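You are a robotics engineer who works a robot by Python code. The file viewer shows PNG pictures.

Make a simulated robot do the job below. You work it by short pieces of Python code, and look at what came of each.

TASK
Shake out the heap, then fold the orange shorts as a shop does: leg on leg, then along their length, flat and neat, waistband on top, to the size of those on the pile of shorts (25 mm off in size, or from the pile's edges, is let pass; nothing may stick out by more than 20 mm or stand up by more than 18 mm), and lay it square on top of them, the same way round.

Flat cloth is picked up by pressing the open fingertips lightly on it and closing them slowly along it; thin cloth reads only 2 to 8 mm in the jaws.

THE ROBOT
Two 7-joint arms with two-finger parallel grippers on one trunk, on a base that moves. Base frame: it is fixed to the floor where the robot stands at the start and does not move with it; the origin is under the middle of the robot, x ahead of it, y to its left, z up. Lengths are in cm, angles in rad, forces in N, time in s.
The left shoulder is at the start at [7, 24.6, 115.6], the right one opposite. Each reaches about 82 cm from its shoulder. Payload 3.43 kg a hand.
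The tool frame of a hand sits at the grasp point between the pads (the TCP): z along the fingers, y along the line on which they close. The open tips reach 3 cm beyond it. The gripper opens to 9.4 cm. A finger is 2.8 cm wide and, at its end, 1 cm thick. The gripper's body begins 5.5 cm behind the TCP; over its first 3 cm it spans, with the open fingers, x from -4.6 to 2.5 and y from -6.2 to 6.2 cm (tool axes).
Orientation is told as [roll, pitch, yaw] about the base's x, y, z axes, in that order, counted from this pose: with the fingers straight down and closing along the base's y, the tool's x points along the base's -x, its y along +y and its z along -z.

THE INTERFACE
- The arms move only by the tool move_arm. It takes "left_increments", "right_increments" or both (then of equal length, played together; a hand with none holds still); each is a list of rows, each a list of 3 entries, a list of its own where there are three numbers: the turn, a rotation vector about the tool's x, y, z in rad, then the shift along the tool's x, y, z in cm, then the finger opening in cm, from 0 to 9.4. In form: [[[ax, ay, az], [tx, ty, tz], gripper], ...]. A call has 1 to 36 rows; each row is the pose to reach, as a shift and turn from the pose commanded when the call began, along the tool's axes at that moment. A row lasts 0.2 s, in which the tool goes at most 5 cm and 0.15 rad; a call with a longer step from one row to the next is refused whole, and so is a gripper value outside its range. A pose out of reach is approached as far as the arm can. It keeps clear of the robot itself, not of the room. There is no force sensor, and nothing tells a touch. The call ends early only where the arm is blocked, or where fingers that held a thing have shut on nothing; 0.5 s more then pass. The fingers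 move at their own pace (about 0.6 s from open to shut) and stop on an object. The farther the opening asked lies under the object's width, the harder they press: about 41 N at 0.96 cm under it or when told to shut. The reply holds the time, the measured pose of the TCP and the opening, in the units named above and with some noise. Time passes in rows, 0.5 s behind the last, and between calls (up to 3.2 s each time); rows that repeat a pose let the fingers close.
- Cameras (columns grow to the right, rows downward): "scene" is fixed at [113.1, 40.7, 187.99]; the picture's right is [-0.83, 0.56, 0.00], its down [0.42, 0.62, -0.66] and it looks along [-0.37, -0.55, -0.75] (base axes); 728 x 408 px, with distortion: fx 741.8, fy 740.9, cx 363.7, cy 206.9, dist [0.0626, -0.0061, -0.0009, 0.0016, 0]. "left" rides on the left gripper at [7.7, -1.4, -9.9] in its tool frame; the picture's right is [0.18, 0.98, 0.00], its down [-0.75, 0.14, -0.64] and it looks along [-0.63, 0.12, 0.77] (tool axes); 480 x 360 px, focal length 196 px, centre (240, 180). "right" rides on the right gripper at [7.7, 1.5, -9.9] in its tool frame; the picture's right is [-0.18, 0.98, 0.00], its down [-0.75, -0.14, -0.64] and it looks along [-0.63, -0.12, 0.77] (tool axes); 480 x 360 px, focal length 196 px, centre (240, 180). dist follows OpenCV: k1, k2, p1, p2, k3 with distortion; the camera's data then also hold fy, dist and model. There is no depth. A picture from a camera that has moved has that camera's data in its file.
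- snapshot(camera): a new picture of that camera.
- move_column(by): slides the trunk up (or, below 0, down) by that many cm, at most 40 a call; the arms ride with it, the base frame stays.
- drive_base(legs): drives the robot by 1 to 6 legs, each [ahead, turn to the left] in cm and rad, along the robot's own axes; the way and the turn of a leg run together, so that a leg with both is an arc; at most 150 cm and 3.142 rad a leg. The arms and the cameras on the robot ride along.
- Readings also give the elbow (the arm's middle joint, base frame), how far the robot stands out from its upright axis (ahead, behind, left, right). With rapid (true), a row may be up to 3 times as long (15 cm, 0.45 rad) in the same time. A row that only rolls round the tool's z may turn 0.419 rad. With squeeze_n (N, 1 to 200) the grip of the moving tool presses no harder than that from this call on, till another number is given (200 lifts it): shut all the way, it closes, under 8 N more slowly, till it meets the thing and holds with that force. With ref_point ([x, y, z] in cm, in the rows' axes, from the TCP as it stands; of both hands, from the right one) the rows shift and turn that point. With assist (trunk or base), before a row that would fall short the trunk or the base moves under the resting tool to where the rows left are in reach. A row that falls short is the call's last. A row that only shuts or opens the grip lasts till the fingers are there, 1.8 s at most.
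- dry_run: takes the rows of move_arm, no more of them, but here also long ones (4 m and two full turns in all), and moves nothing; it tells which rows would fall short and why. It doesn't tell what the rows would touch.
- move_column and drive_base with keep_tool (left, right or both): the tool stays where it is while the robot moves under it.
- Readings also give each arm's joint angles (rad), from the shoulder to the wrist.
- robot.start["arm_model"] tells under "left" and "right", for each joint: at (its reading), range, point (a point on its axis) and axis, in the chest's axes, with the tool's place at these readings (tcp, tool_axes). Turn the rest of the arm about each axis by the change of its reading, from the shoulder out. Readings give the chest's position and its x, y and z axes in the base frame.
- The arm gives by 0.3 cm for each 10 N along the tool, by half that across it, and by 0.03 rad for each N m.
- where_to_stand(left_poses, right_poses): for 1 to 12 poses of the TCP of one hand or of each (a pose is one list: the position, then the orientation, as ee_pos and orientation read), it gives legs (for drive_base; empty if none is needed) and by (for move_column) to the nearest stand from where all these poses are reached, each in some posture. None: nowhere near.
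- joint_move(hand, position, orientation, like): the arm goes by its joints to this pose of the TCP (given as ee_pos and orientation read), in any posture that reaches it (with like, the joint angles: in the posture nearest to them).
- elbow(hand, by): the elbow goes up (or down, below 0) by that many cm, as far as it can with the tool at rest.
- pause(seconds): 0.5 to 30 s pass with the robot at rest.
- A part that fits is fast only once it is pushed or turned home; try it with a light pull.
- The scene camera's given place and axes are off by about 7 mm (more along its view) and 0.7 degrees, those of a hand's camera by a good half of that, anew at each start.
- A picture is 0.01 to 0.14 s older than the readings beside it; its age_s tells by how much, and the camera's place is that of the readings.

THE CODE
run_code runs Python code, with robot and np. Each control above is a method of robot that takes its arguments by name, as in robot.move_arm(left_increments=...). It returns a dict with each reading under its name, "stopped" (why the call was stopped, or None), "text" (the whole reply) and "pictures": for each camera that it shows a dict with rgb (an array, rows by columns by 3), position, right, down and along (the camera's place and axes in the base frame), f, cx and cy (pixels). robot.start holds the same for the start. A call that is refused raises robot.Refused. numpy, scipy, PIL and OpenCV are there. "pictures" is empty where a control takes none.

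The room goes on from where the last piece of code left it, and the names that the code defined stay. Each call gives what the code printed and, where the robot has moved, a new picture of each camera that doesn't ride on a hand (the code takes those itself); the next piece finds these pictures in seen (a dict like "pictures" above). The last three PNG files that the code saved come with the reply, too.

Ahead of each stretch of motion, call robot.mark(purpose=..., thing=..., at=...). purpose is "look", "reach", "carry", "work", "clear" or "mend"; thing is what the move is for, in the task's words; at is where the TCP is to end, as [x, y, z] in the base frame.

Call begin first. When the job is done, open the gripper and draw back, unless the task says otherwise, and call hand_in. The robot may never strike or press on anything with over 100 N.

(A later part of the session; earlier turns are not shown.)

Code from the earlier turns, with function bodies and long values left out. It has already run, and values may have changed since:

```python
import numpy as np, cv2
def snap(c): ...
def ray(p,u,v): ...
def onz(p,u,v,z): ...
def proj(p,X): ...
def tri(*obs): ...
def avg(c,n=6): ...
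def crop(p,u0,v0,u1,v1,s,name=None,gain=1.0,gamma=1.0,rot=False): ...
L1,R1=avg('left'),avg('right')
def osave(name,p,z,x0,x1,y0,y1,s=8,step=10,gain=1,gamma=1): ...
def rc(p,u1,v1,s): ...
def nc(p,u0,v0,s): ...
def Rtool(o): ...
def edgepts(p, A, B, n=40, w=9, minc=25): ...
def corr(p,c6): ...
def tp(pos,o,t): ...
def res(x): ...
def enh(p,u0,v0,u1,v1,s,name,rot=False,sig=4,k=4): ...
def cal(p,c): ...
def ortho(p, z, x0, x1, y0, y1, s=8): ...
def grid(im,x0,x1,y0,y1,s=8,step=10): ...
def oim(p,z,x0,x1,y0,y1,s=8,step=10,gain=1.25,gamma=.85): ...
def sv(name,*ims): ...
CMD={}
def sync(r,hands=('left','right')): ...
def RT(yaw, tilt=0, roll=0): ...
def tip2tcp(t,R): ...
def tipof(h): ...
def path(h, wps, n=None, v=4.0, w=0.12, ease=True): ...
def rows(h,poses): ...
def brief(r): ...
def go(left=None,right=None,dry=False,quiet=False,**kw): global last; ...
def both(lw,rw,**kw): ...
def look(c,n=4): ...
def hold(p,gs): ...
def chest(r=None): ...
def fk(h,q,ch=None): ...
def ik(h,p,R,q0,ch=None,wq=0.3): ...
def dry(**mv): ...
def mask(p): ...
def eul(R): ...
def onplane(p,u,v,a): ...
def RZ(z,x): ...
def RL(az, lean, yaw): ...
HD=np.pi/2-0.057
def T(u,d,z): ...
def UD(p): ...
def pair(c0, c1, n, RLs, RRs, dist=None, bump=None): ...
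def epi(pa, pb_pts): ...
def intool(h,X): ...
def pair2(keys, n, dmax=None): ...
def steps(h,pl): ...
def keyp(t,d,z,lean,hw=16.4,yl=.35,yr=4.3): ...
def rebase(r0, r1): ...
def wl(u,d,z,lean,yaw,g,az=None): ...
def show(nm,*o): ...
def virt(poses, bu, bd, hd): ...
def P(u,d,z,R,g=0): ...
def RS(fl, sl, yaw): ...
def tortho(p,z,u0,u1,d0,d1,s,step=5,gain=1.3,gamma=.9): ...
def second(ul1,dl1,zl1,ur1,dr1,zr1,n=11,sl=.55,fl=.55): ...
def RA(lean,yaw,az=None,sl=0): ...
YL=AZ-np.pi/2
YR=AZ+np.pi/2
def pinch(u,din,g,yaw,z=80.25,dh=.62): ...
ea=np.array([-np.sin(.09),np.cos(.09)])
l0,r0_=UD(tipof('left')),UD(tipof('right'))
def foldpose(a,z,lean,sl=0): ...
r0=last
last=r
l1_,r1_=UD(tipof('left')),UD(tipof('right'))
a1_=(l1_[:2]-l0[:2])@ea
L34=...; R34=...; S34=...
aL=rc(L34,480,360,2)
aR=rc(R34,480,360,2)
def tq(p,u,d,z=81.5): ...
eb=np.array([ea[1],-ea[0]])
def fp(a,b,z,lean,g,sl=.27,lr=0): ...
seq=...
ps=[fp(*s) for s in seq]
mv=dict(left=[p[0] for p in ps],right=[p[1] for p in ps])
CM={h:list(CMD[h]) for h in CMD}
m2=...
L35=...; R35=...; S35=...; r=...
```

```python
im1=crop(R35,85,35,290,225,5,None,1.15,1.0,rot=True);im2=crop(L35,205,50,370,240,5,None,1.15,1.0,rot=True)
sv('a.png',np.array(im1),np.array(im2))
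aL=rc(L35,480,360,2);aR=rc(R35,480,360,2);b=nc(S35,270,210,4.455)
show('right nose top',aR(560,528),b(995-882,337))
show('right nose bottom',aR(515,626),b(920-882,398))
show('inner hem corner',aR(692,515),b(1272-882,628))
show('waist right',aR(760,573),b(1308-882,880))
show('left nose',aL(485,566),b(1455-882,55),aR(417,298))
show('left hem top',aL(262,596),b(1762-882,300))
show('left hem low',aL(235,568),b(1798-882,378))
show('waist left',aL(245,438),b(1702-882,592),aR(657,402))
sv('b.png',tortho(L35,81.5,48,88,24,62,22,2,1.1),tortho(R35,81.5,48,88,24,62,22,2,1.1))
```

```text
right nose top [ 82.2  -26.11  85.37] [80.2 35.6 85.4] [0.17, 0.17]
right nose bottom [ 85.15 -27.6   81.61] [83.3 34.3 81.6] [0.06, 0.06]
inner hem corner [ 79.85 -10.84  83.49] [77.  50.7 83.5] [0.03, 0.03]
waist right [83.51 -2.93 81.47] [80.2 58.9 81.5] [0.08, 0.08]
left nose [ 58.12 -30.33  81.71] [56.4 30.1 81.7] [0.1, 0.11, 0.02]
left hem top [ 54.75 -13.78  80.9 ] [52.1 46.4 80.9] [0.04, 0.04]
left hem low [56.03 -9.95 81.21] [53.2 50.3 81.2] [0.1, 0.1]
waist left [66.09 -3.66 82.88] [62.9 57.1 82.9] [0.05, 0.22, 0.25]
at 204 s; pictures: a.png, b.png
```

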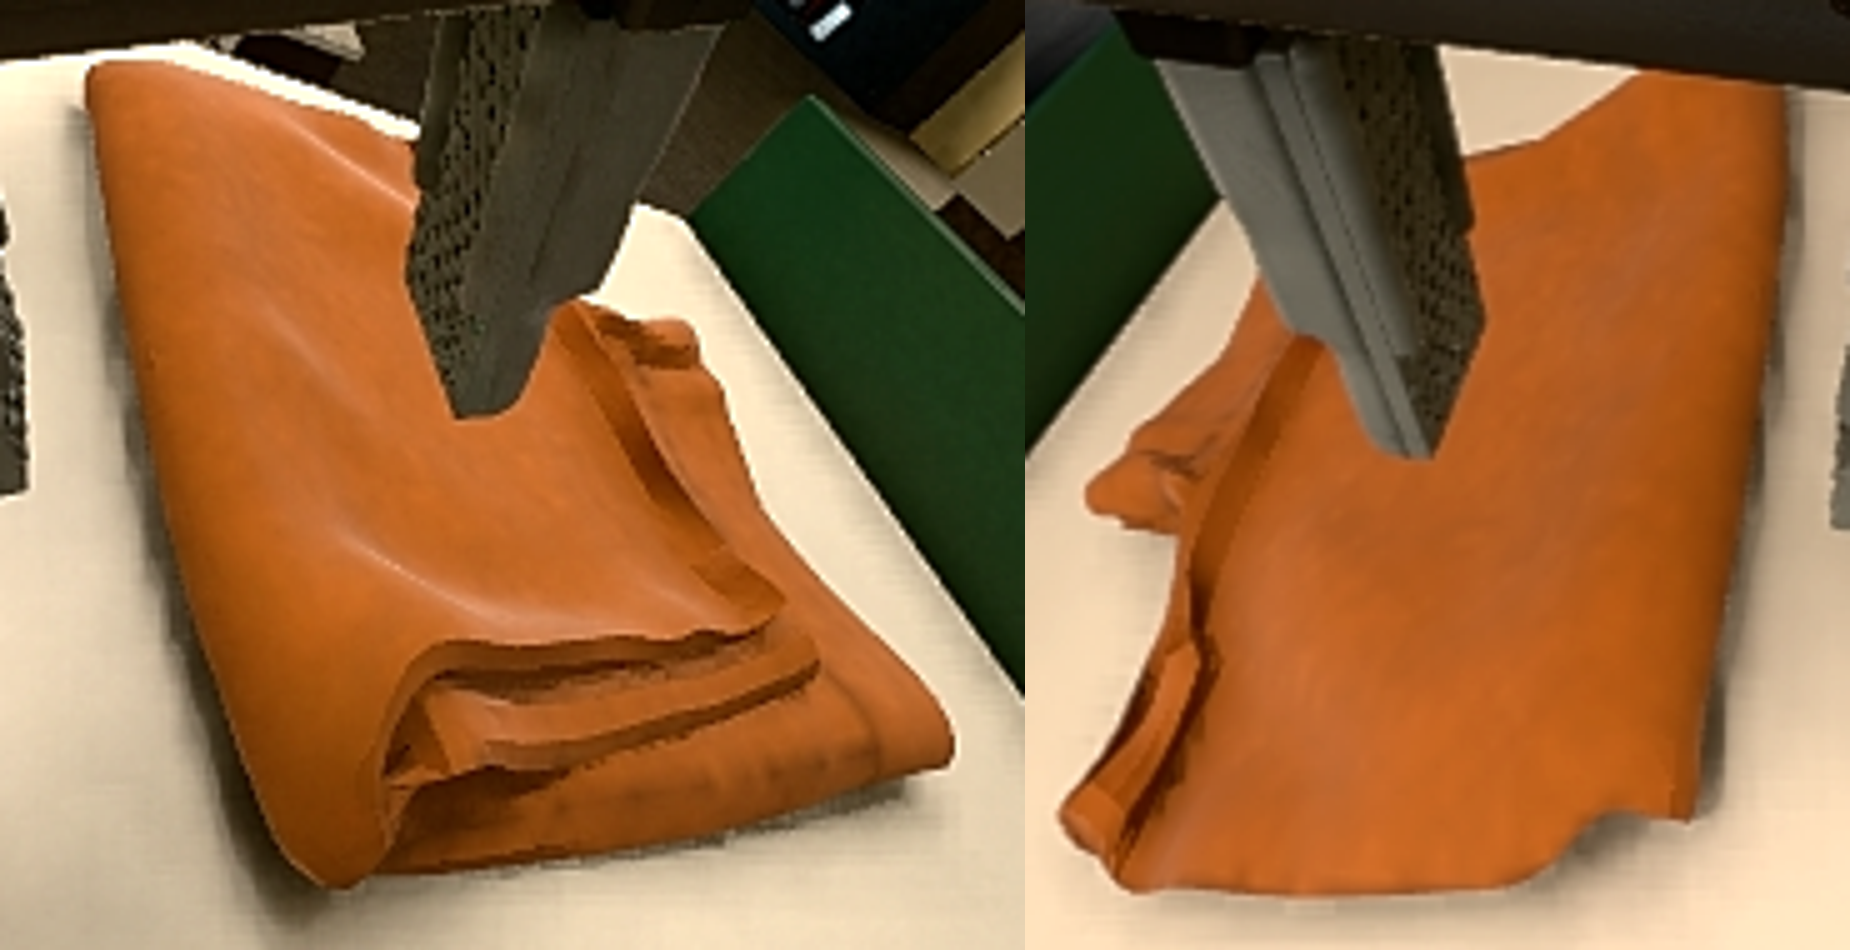

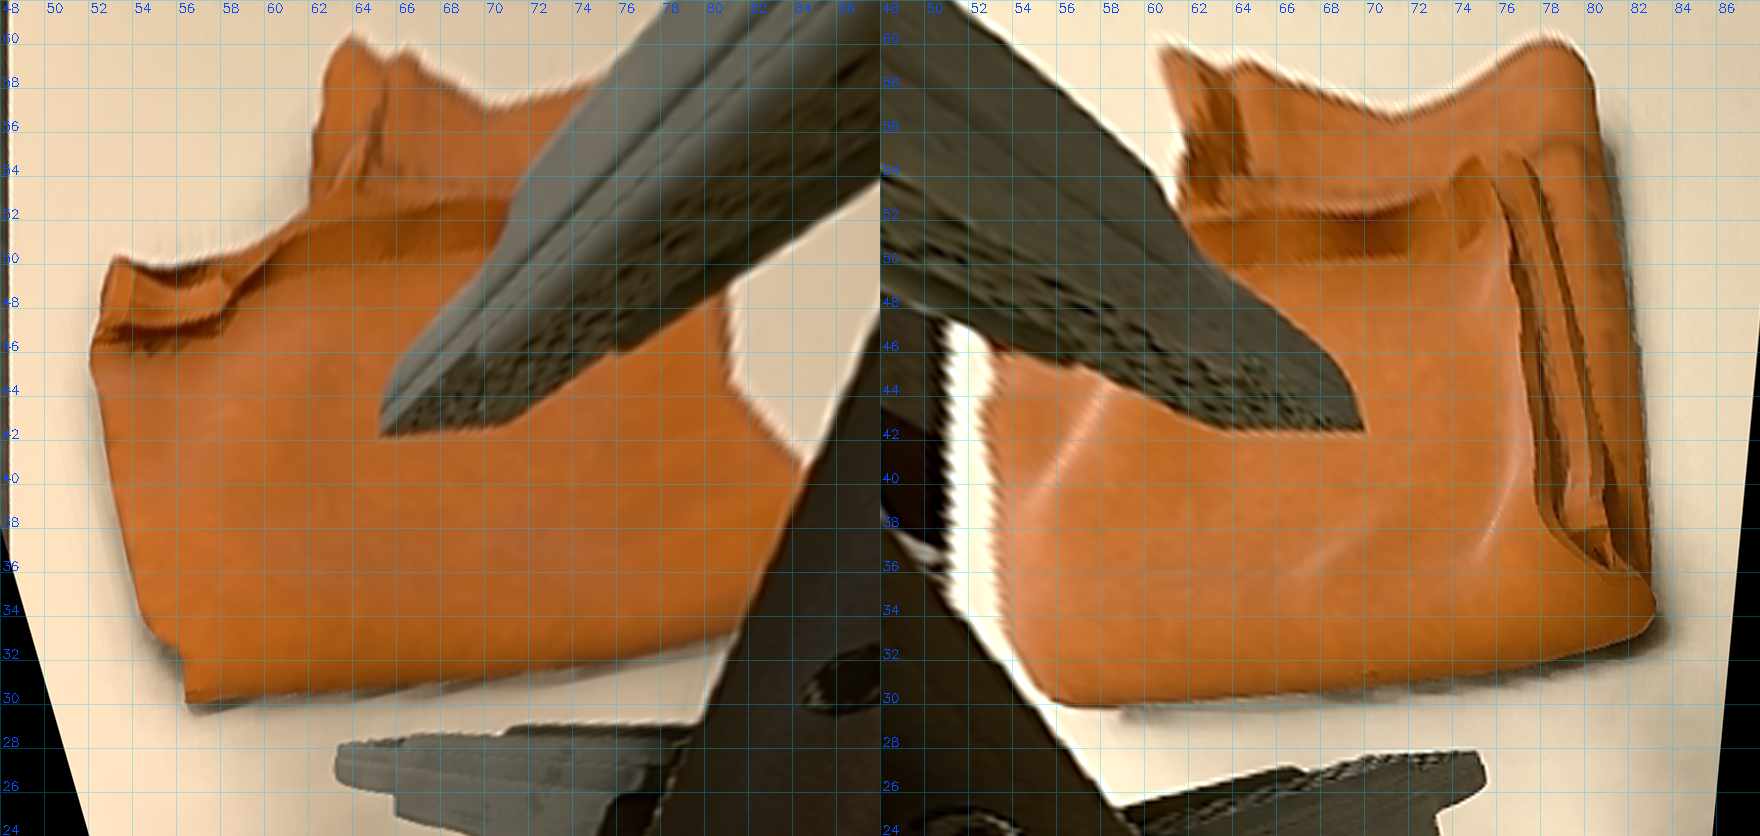

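```python
R1c=cal(R1,'right');L1c=cal(L1,'left')
a=rc(R1c,480,360,2);b=rc(L1c,480,360,2)
print('legs',UD(onz(*a(497,411),0)),UD(onz(*a(514,397),0)),UD(onz(*b(655,503),0)),'table end',UD(onz(*b(866,327),79.9)))
AZ=HD+0.10;YL=AZ-np.pi/2;YR=AZ+np.pi/2;ea=np.array([-np.sin(.1),np.cos(.1)])
NL=np.array([60.3,30.5]);NR=np.array([79.0,32.4])
def scoop(N,g,ztop,yaw,bite=4.3,gmin=1.6,zlow=79.98,cmd=None,dz=0):
    ge=max(g,gmin);lam=np.arcsin((ztop-zlow)/(ge+1))
    a=bite-ge/2*np.cos(lam);z=ztop-ge/2*np.sin(lam)
    return P(*(N+a*ea),z+dz,RA(lam,yaw),g),lam
sL=[(6.6,83.4),(6.4,83.1),(5.6,82.9),(4.8,82.7),(4.0,82.5),(3.3,82.3),(2.6,82.1),(2.0,81.95),(1.4,81.85),(.6,81.85),(0,81.85),(0,81.85),(0,81.85)]
sR=[(7.4,84.0),(7.2,83.5),(6.3,83.2),(5.4,82.95),(4.5,82.7),(3.7,82.45),(2.9,82.2),(2.2,82.05),(1.5,81.9),(.7,81.85),(0,81.85),(0,81.85),(0,81.85)]
cl=[scoop(NL,g,z,YL) for g,z in sL];cr=[scoop(NR,g,z,YR,bite=4.5) for g,z in sR]
print([round(c[1],2) for c in cl],[round(c[1],2) for c in cr])
def tipw(p): return (p[0]+3*p[1][:,2],p[1],p[2])
l_,r_=tipw(cl[0][0]),tipw(cr[0][0])
mv=both([(l_[0]+[0,-.7,4.5],l_[1],l_[2]),l_],[(r_[0]+[0,-.7,4.5],r_[1],r_[2]),r_],v=2.2)
mv['left']+=[c[0] for c in cl[1:]];mv['right']+=[c[0] for c in cr[1:]]
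print(len(mv['left']),steps('left',mv['left']),steps('right',mv['right']));dry(**mv)
```

```text
legs [183.656   3.909   0.   ] [192.      3.022   0.   ] [183.478   3.121   0.   ] table end [187.991   0.05   79.9  ]
[np.float64(0.47), np.float64(0.44), np.float64(0.46), np.float64(0.49), np.float64(0.53), np.float64(0.57), np.float64(0.63), np.float64(0.72), np.float64(0.8), np.float64(0.8), np.float64(0.8), np.float64(0.8), np.float64(0.8)] [np.float64(0.5), np.float64(0.44), np.float64(0.46), np.float64(0.48), np.float64(0.52), np.float64(0.55), np.float64(0.61), np.float64(0.7), np.float64(0.83), np.float64(0.8), np.float64(0.8), np.float64(0.8), np.float64(0.8)]
19 (np.float64(2.04), 0.087) (np.float64(2.18), 0.127)
every row is in reach
at 204 s; pictures: scene
```

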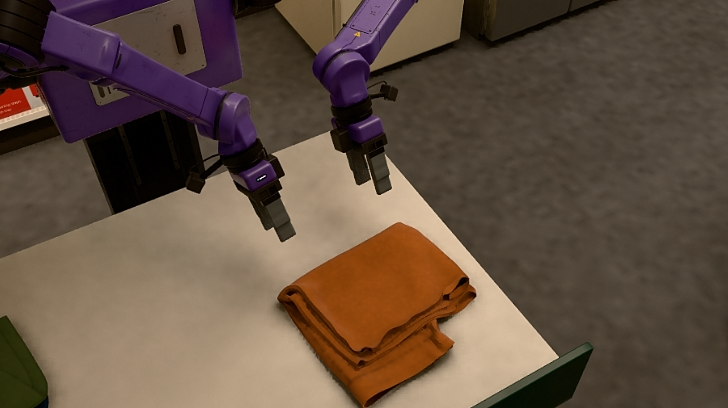

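```python
import inspect
print({k:(len(v) if hasattr(v,'__len__') else v) for k,v in mv.items()})
print(UD(tipof('left')), UD(tipof('right')))
```

```text
{'left': 19, 'right': 19}
[60. 27. 91.] [79. 28. 91.]
at 204 s; pictures: none, as the robot has not moved
```

```python
S=look('scene');Lc=look('left');Rc=look('right')
sv('a.png',tortho(S,82,45,100,20,70,12))
sv('b.png',Lc['rgb'].astype(np.uint8),Rc['rgb'].astype(np.uint8))
sv('c.png',S['rgb'].astype(np.uint8))
for h in mv:
    print(h)
    for p,R,g in mv[h]:
        print(UD(p+3*R[:,2]).round(2), R[:,2].round(2), round(g,2))
```

```text
left
[60.06 27.98 90.34] [-0.01  0.44 -0.9 ] 6.1
[60.15 29.53 89.01] [-0.02  0.44 -0.9 ] 6.29
[60.2  30.67 87.53] [-0.02  0.45 -0.89] 6.47
[60.2  31.28 85.92] [-0.02  0.45 -0.89] 6.6
[60.18 31.67 84.11] [-0.02  0.45 -0.89] 6.6
[60.17 31.83 82.63] [-0.02  0.45 -0.89] 6.6
[60.16 31.85 81.91] [-0.02  0.45 -0.89] 6.6
[60.16 31.89 81.75] [-0.02  0.42 -0.91] 6.4
[60.12 32.28 81.66] [-0.02  0.44 -0.9 ] 5.6
[60.08 32.67 81.57] [-0.02  0.47 -0.88] 4.8
[60.04 33.06 81.49] [-0.02  0.5  -0.86] 4.0
[60.01 33.4  81.41] [-0.02  0.54 -0.84] 3.3
[59.98 33.73 81.33] [-0.03  0.59 -0.81] 2.6
[59.95 34.03 81.29] [-0.03  0.66 -0.75] 2.0
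[59.93 34.23 81.27] [-0.03  0.72 -0.69] 1.4
[59.93 34.23 81.27] [-0.03  0.72 -0.69] 0.6
[59.93 34.23 81.27] [-0.03  0.72 -0.69] 0
[59.93 34.23 81.27] [-0.03  0.72 -0.69] 0
[59.93 34.23 81.27] [-0.03  0.72 -0.69] 0
right
[78.98 29.16 90.46] [-0.09  0.48 -0.87] 6.23
[78.96 31.   89.29] [-0.06  0.48 -0.88] 6.65
[78.93 32.35 87.91] [-0.04  0.48 -0.88] 7.07
[78.91 33.05 86.37] [-0.02  0.48 -0.88] 7.4
[78.89 33.46 84.54] [-0.02  0.48 -0.88] 7.4
[78.88 33.62 82.99] [-0.02  0.48 -0.88] 7.4
[78.88 33.64 82.23] [-0.02  0.48 -0.88] 7.4
[78.88 33.64 81.95] [-0.02  0.43 -0.9 ] 7.2
[78.83 34.06 81.81] [-0.02  0.44 -0.9 ] 6.3
[78.79 34.5  81.7 ] [-0.02  0.46 -0.89] 5.4
[78.75 34.93 81.59] [-0.02  0.49 -0.87] 4.5
[78.71 35.31 81.48] [-0.02  0.53 -0.85] 3.7
[78.67 35.69 81.37] [-0.02  0.57 -0.82] 2.9
[78.63 36.04 81.34] [-0.03  0.65 -0.76] 2.2
[78.6  36.34 81.31] [-0.03  0.74 -0.67] 1.5
[78.61 36.32 81.27] [-0.03  0.72 -0.69] 0.7
[78.61 36.32 81.27] [-0.03  0.72 -0.69] 0
[78.61 36.32 81.27] [-0.03  0.72 -0.69] 0
[78.61 36.32 81.27] [-0.03  0.72 -0.69] 0
at 204 s; pictures: a.png, b.png, c.png
```

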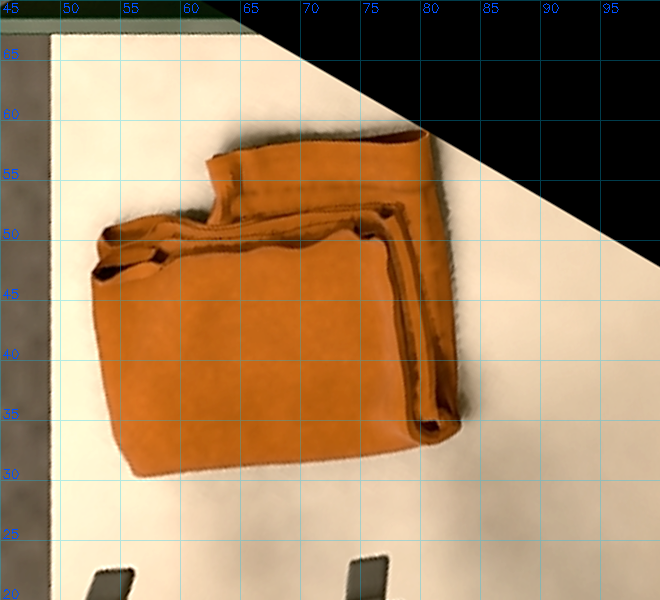

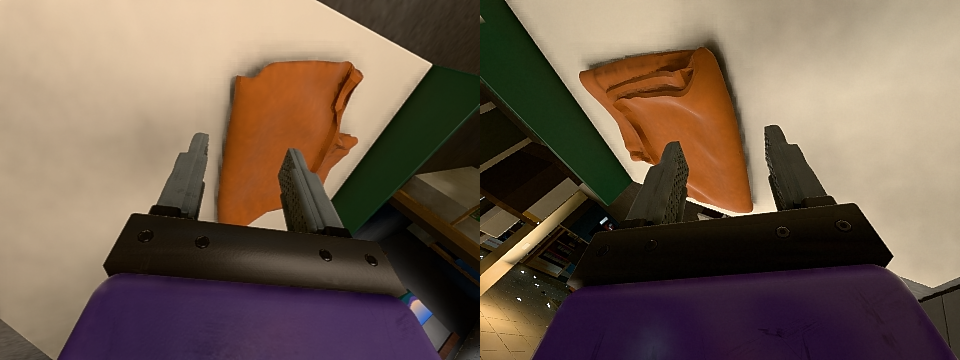

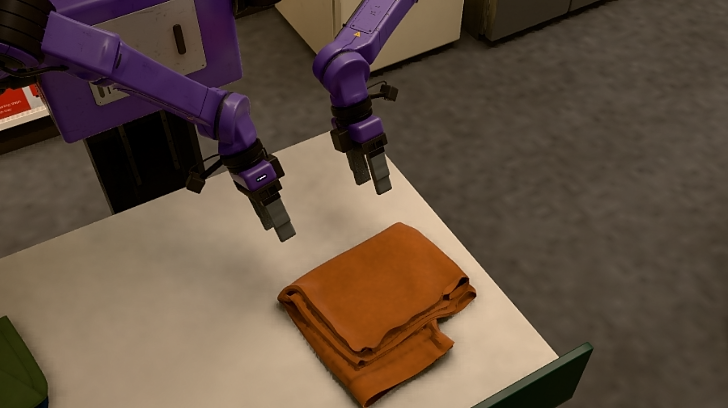

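```python
robot.mark(purpose='reach',thing='folded orange shorts, at the fold',at=[float(v) for v in mv['right'][-1][0]])
r=go(**mv)
S=look('scene');Lc=look('left');Rc=look('right')
sv('a.png',tortho(S,82,45,100,20,70,12))
sv('b.png',cv2.resize(Lc['rgb'].astype(np.uint8),None,fx=1.6,fy=1.6),cv2.resize(Rc['rgb'].astype(np.uint8),None,fx=1.6,fy=1.6))
```

```text
t=213.1 stopped=None
 left: tip [ 62.   -26.29  81.33] err [0.15 0.07 0.05] rot 0.007 grip 0.9 q [1.342, 1.23, 1.145, 2.244, -2.651, -1.19, 0.415] elbow [36.6, -56.6, 111.8]
 right: tip [ 80.59 -25.18  81.4 ] err [-0.01  0.13  0.1 ] rot 0.015 grip 0.86 q [1.827, -0.201, 0.791, 1.703, -1.965, -1.262, 1.063] elbow [104.5, -41.3, 120.9]
 left joints allow a turn about the tool's z of: [5.061, -2.793]
 right joints allow a turn about the tool's z of: [2.967, -1.396] 
 base [87.27, -75.61, 1.562] chest z 115.78
at 213 s; pictures: scene, a.png, b.png
```

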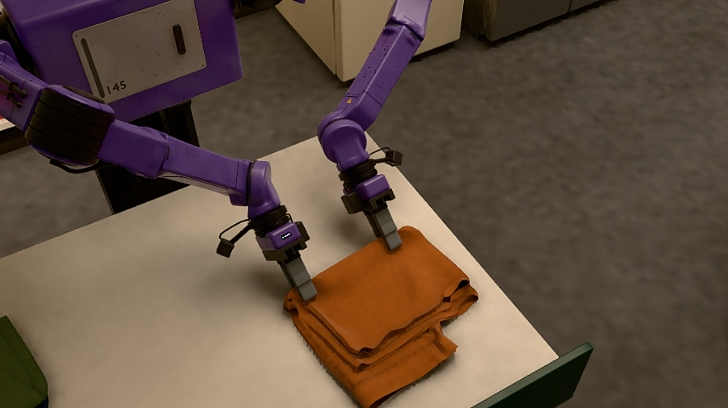

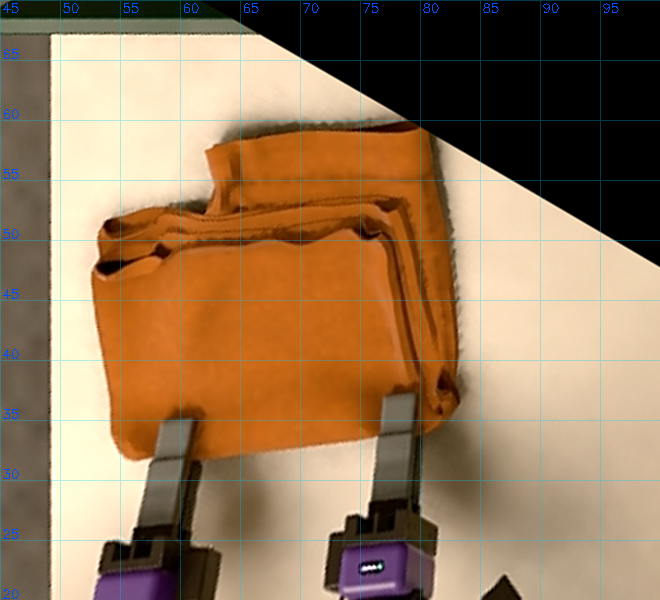

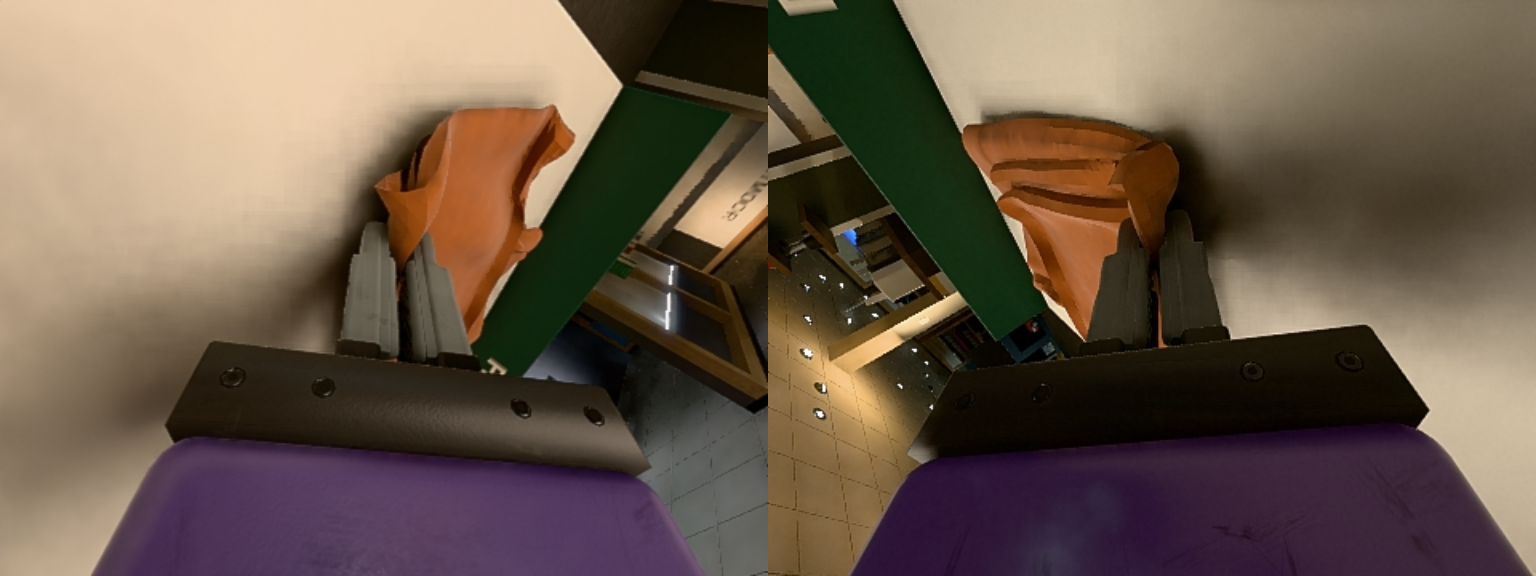

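```python
Lc=look('left',8);Rc=look('right',8);S=look('scene',8)
crop(Lc,200,50,380,230,5,'a.png',1.1,0.9)
crop(Rc,110,50,290,230,5,'b.png',1.2,0.9)
crop(S,260,200,490,408,4,'c.png',1.5,0.9)
```

```text
at 213 s; pictures: a.png, b.png, c.png
```

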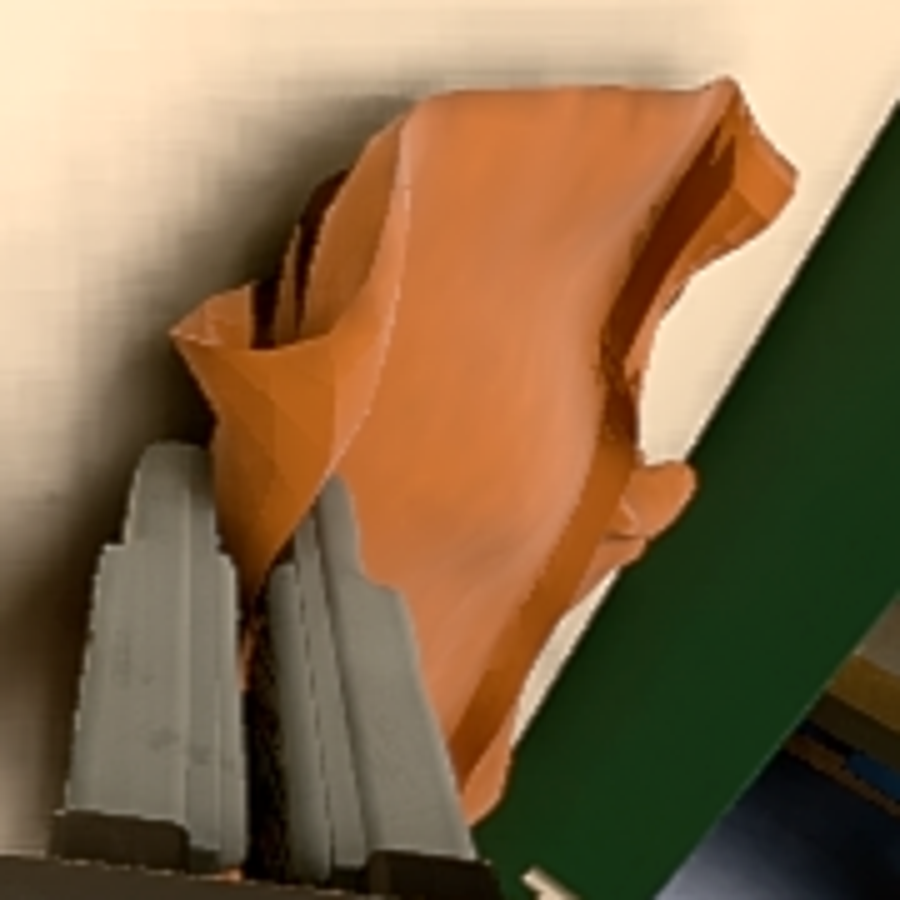

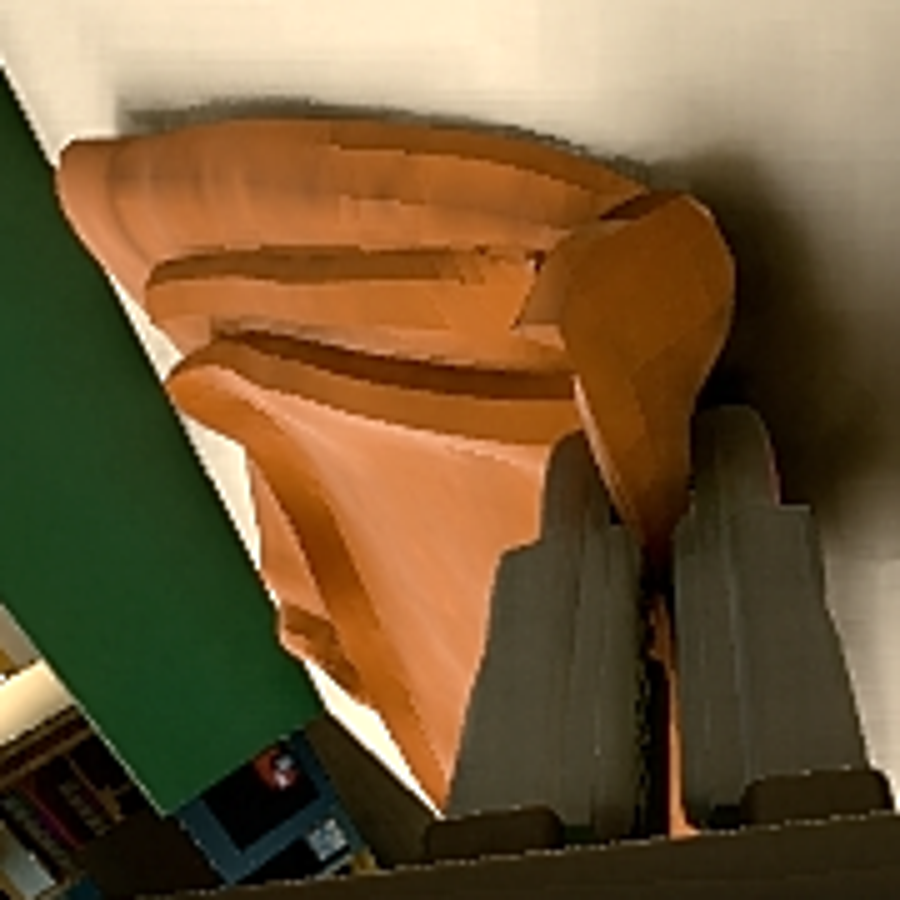

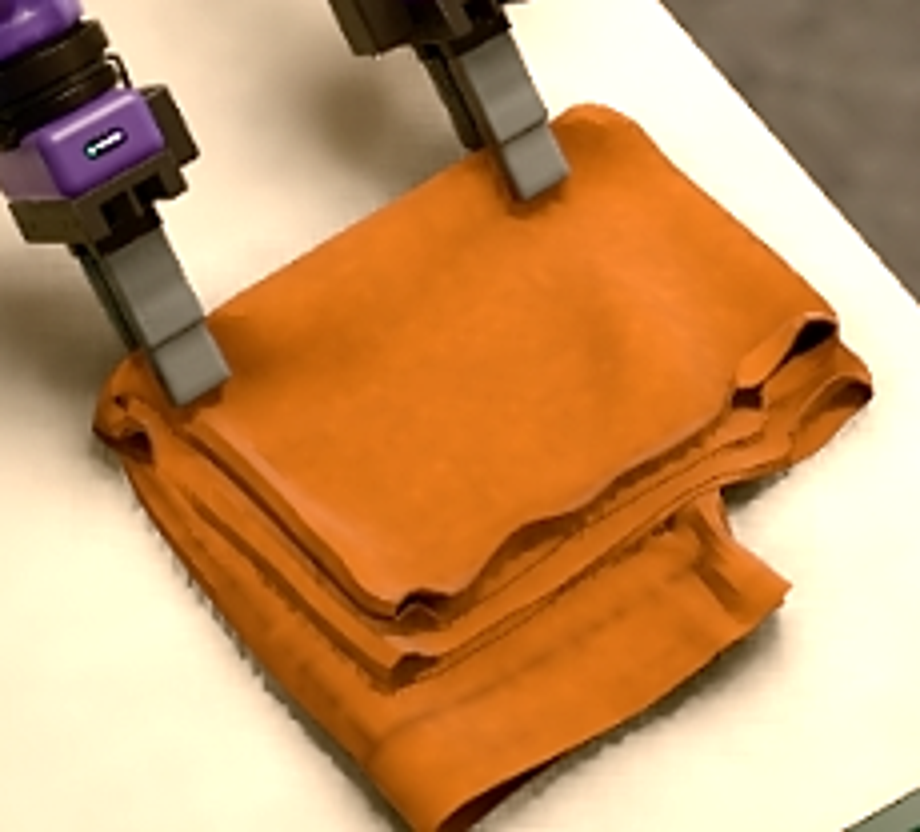

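```python
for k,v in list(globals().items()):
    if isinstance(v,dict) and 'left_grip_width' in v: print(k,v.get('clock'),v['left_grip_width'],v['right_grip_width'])
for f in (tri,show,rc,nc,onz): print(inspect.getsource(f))
for h,c in (('left',Lc),('right',Rc)):
    print(h,UD(np.array(c['position'])).round(1),UD(tipof(h)).round(2))
```

```text
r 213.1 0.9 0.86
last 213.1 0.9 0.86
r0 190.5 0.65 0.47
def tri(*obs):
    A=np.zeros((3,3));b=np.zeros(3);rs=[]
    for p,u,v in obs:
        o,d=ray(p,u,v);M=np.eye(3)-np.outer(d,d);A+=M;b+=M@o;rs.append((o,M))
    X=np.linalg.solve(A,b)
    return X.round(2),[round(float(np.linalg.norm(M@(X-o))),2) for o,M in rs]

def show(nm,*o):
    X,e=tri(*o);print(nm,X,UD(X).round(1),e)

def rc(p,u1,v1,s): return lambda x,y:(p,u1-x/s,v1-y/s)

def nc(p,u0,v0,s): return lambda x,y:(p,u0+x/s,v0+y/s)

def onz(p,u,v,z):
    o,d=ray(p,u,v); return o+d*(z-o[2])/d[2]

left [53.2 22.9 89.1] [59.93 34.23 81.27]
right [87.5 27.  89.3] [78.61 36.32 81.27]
at 213 s; pictures: none, as the robot has not moved
```

```python
a0=UD(tipof('left'));b0=UD(tipof('right'));print(a0,b0,ea,np.linalg.norm(a0-b0))
def key(t,dd,z,lean):
    return (t,T(a0[0]+dd*ea[0],a0[1]+dd*ea[1],z),RA(lean,YL),T(b0[0]+dd*ea[0],b0[1]+dd*ea[1],z),RA(lean,YR))
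mv=pair2([key(1,0.3,86,0.72),key(2,1.5,93,0.55)],7)
print(steps('left',mv['left']),steps('right',mv['right']));dry(**mv)
mv2=pair2([key(1,0.3,86,0.72),key(2,1.5,93,0.55),key(3,3,102,0.3),key(4,3,111,0.1)],14)
print(steps('left',mv2['left']),steps('right',mv2['right']));dry(**mv2)
print(robot.start['arm_model']['left'])
```

```text
[59.926 34.225 81.275] [78.606 36.324 81.275] [-0.1    0.995] 18.797591580016118
(np.float64(2.61), 0.06) (np.float64(2.61), 0.06)
every row is in reach
(np.float64(3.14), 0.079) (np.float64(3.14), 0.079)
every row is in reach
{'at': [2.46598, -0.12689, 0.64054, 1.13167, 0.19844, -1.66487, 1.14546], 'range': [[-1.15192, 2.96706], [-0.40143, 2.56563], [-2.56563, 2.56563], [0.03491, 2.51327], [-2.86234, 2.86234], [-2.86234, 2.86234], [-3.00197, 3.00197]], 'point': [[6.98, 17.72, 0.01], [6.98, 24.64, 0.01], [12.37, 23.54, 6.73], [26.66, 19.22, 20.76], [36.02, 13.31, 21.64], [53.93, -0.12, 17.59], [53.93, -0.13, 12.09]], 'axis': [[0.0, -1.0, 0.0001], [-0.7804, 0.0, 0.6253], [-0.6202, 0.1264, -0.7742], [0.5298, 0.7953, -0.2946], [-0.7873, 0.5904, 0.178], [-0.7897, -0.3564, 0.4993], [-0.0015, 0.0009, 1.0]], 'slides': [False, False, False, False, False, False, False], 'tcp': [53.95, -0.14, -1.41], 'tool_axes': [[-1.0, 0.0005, -0.0015], [0.0005, 1.0, -0.0009], [0.0015, -0.0009, -1.0]]}
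at 213 s; pictures: scene
```

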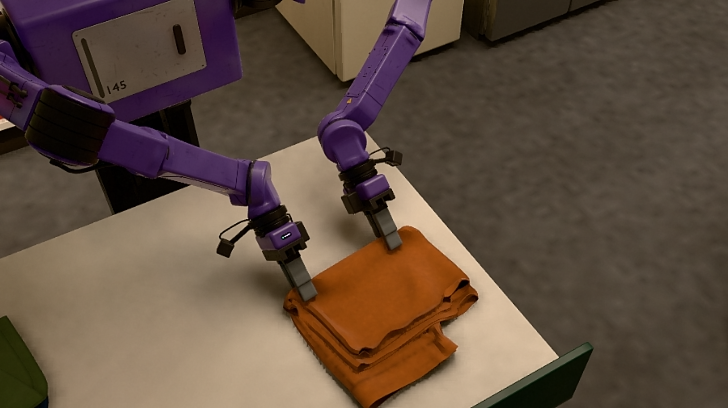

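```python
robot.mark(purpose='carry',thing='folded orange shorts',at=[float(v) for v in mv2['right'][-1][0]])
r=go(**mv)
Lc=look('left',6);Rc=look('right',6);S=look('scene',6)
crop(Lc,160,20,400,230,4,'a.png',1.1,0.9)
crop(Rc,80,20,320,230,4,'b.png',1.2,0.9)
crop(S,240,170,490,408,4,'c.png',1.5,0.9)
```

```text
t=215.0 stopped=None
 left: tip [ 61.83 -24.67  92.96] err [ 0.04  0.2  -0.04] rot 0.007 grip 0.86 q [1.71, 1.262, 1.292, 2.248, -1.74, -1.393, 0.003] elbow [36.3, -56.7, 116.59]
 right: tip [ 80.52 -23.7   92.88] err [-0.03  0.13 -0.13] rot 0.010 grip 0.79 q [2.035, 0.003, 1.033, 1.693, -1.421, -1.196, 0.468] elbow [109.9, -42.3, 127.4]
 left joints allow a turn about the tool's z of: [2.967, -2.967]
 right joints allow a turn about the tool's z of: [2.618, -3.491] 
 base [87.27, -75.61, 1.562] chest z 115.82
at 215 s; pictures: scene, a.png, b.png, c.png
```

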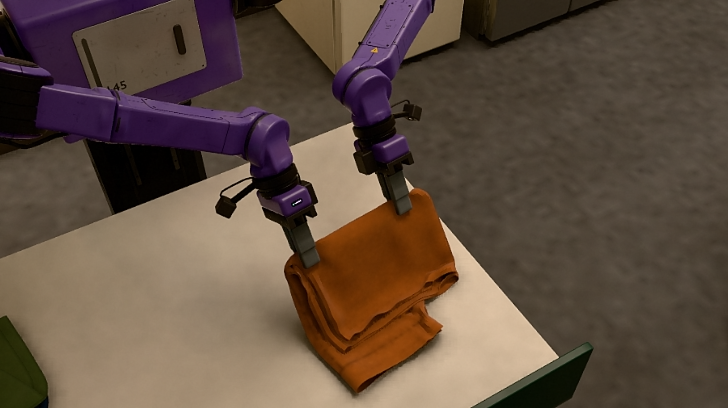

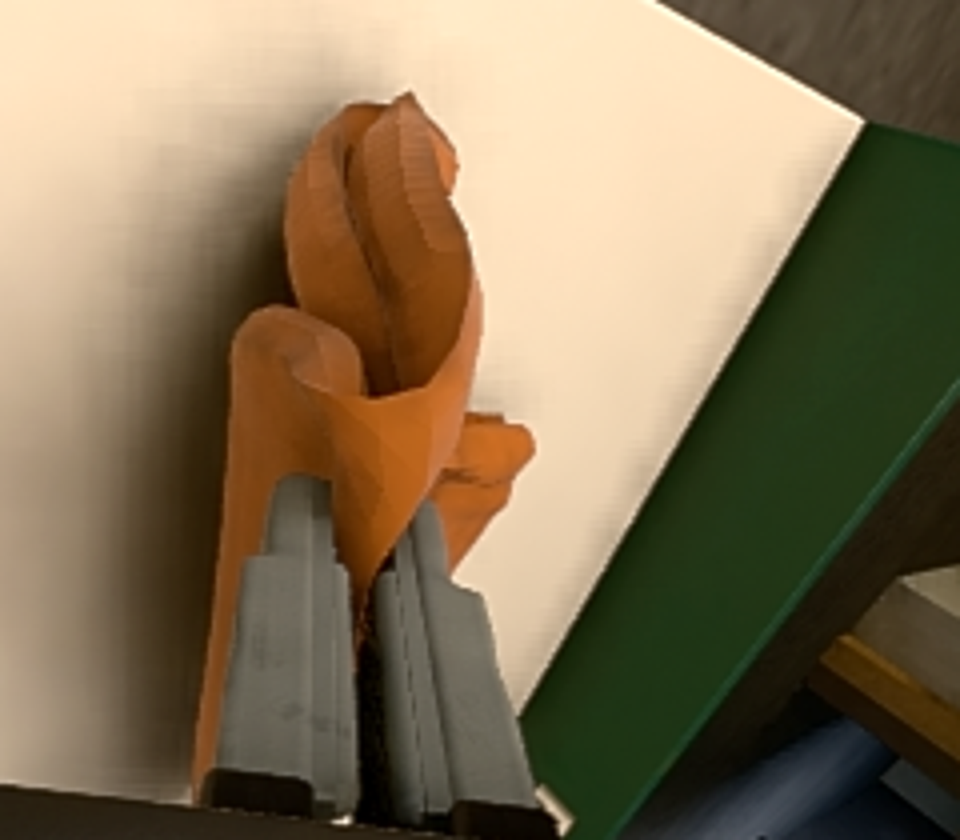

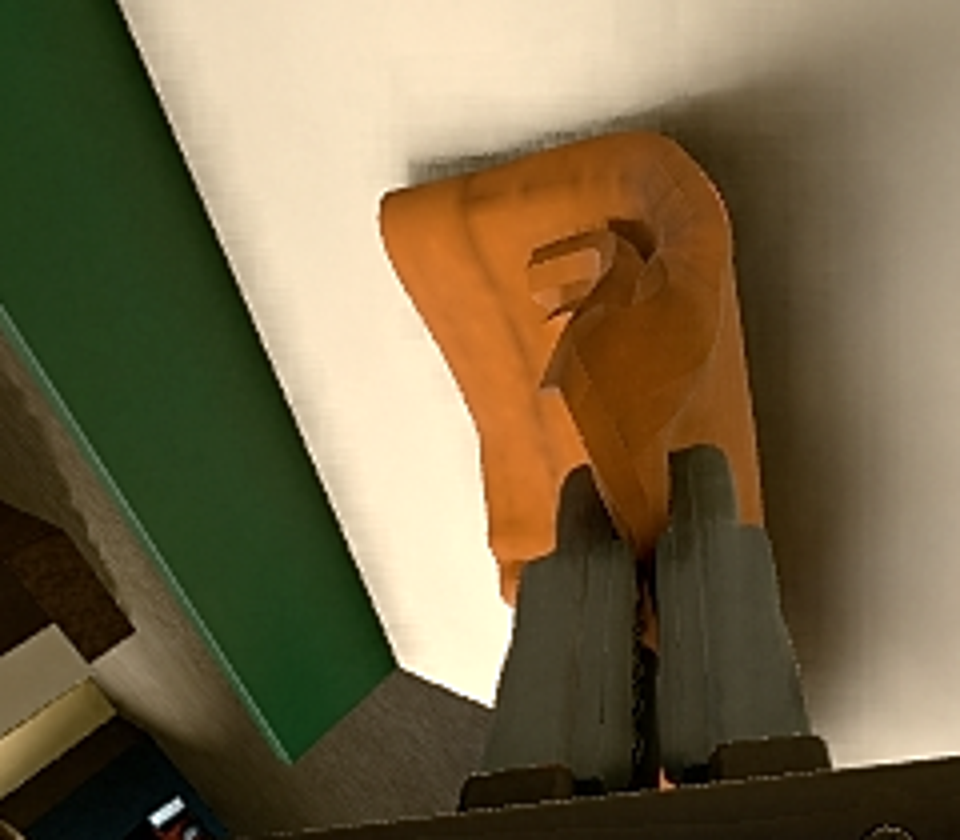

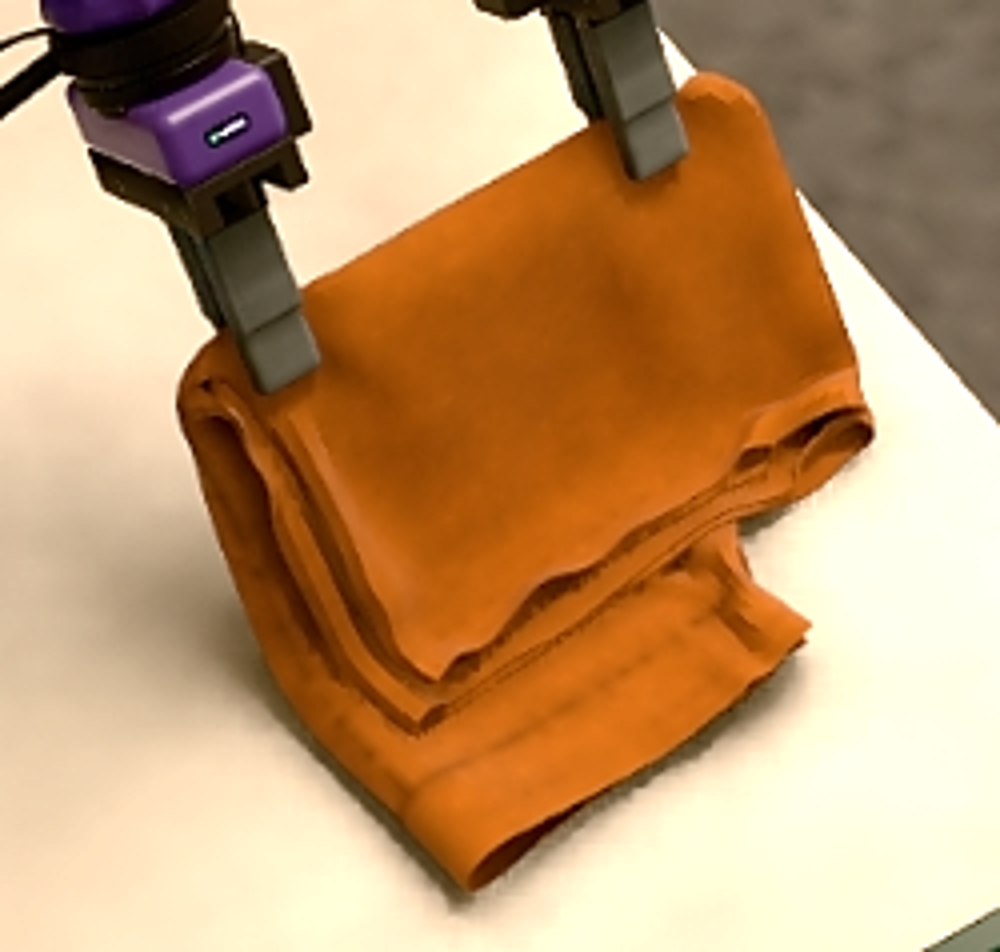

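```python
s=nc(S,240,170,4);l=nc(Lc,160,20,4);q=nc(Rc,80,20,4)
show('outer hem L',s(858,372),l(408,94))
show('inner hem L',s(872,435),l(350,104))
show('inner hem L b',s(872,435),l(455,160))
show('outer hem R',s(440,680),q(548,318))
show('inner hem R',s(418,733),q(530,265))
show('waist R',s(470,890),q(382,205))
show('waist L',s(810,628),l(533,440))
show('nose L end',s(700,72),l(370,397))
crop(S,380,180,480,310,8,'a.png',1.6,0.9)
```

```text
outer hem L [ 55.22 -17.02  81.83] [52.8 43.2 81.8] [0.04, 0.04]
inner hem L [ 55.51 -16.03  78.18] [53.  44.2 78.2] [0.56, 0.56]
inner hem L b [ 56.58 -14.23  81.34] [54.  46.  81.3] [0.04, 0.04]
outer hem R [ 79.7  -13.53  82.73] [77.  48.1 82.7] [0.13, 0.13]
inner hem R [ 81.26 -12.48  81.81] [78.5 49.2 81.8] [0.08, 0.08]
waist R [83.06 -5.75 81.39] [79.9 56.  81.4] [0.18, 0.18]
waist L [65.6  -7.14 82.96] [62.6 53.6 83. ] [0.05, 0.05]
nose L end [ 58.06 -26.28  94.8 ] [56.1 34.1 94.8] [0.02, 0.02]
at 215 s; pictures: a.png
```

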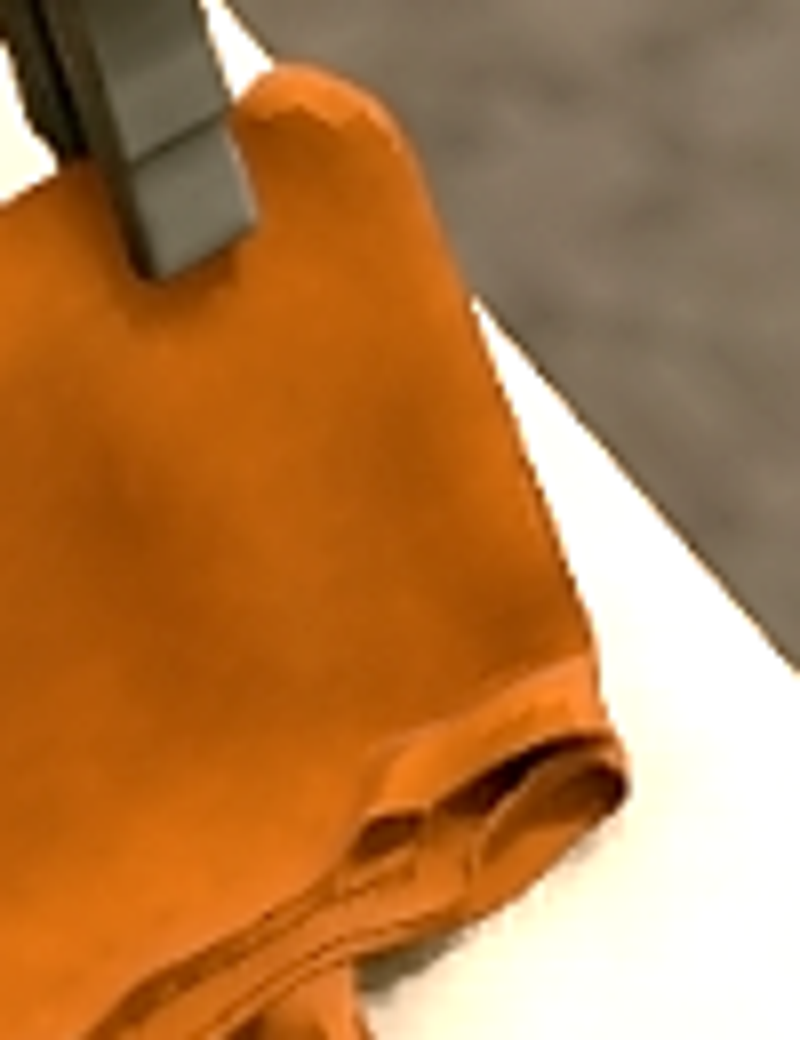

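```python
mv=pair2([key(2,3.2,101,0.3)],5)
print(steps('left',mv['left']),steps('right',mv['right']))
r=go(**mv)
Lc=look('left',6);Rc=look('right',6);S=look('scene',6)
crop(Lc,160,20,400,230,4,'a.png',1.1,0.9)
crop(Rc,80,20,320,230,4,'b.png',1.2,0.9)
crop(S,240,150,490,388,4,'c.png',1.5,0.9)
```

```text
(np.float64(2.38), 0.068) (np.float64(2.38), 0.068)
t=216.6 stopped=None
 left: tip [ 61.75 -23.   100.97] err [ 0.03  0.16 -0.03] rot 0.004 grip 0.86 q [1.864, 1.108, 1.419, 1.977, -1.115, -1.73, -0.112] elbow [38.4, -53.3, 119.9]
 right: tip [ 80.42 -21.98 100.84] err [-0.07  0.15 -0.17] rot 0.008 grip 0.79 q [2.049, 0.035, 1.196, 1.408, -0.902, -1.454, 0.089] elbow [110.6, -42.6, 128.2]
 left joints allow a turn about the tool's z of: [2.967, -3.142]
 right joints allow a turn about the tool's z of: [2.967, -3.316] 
 base [87.27, -75.61, 1.562] chest z 115.79
at 217 s; pictures: scene, a.png, b.png, c.png
```

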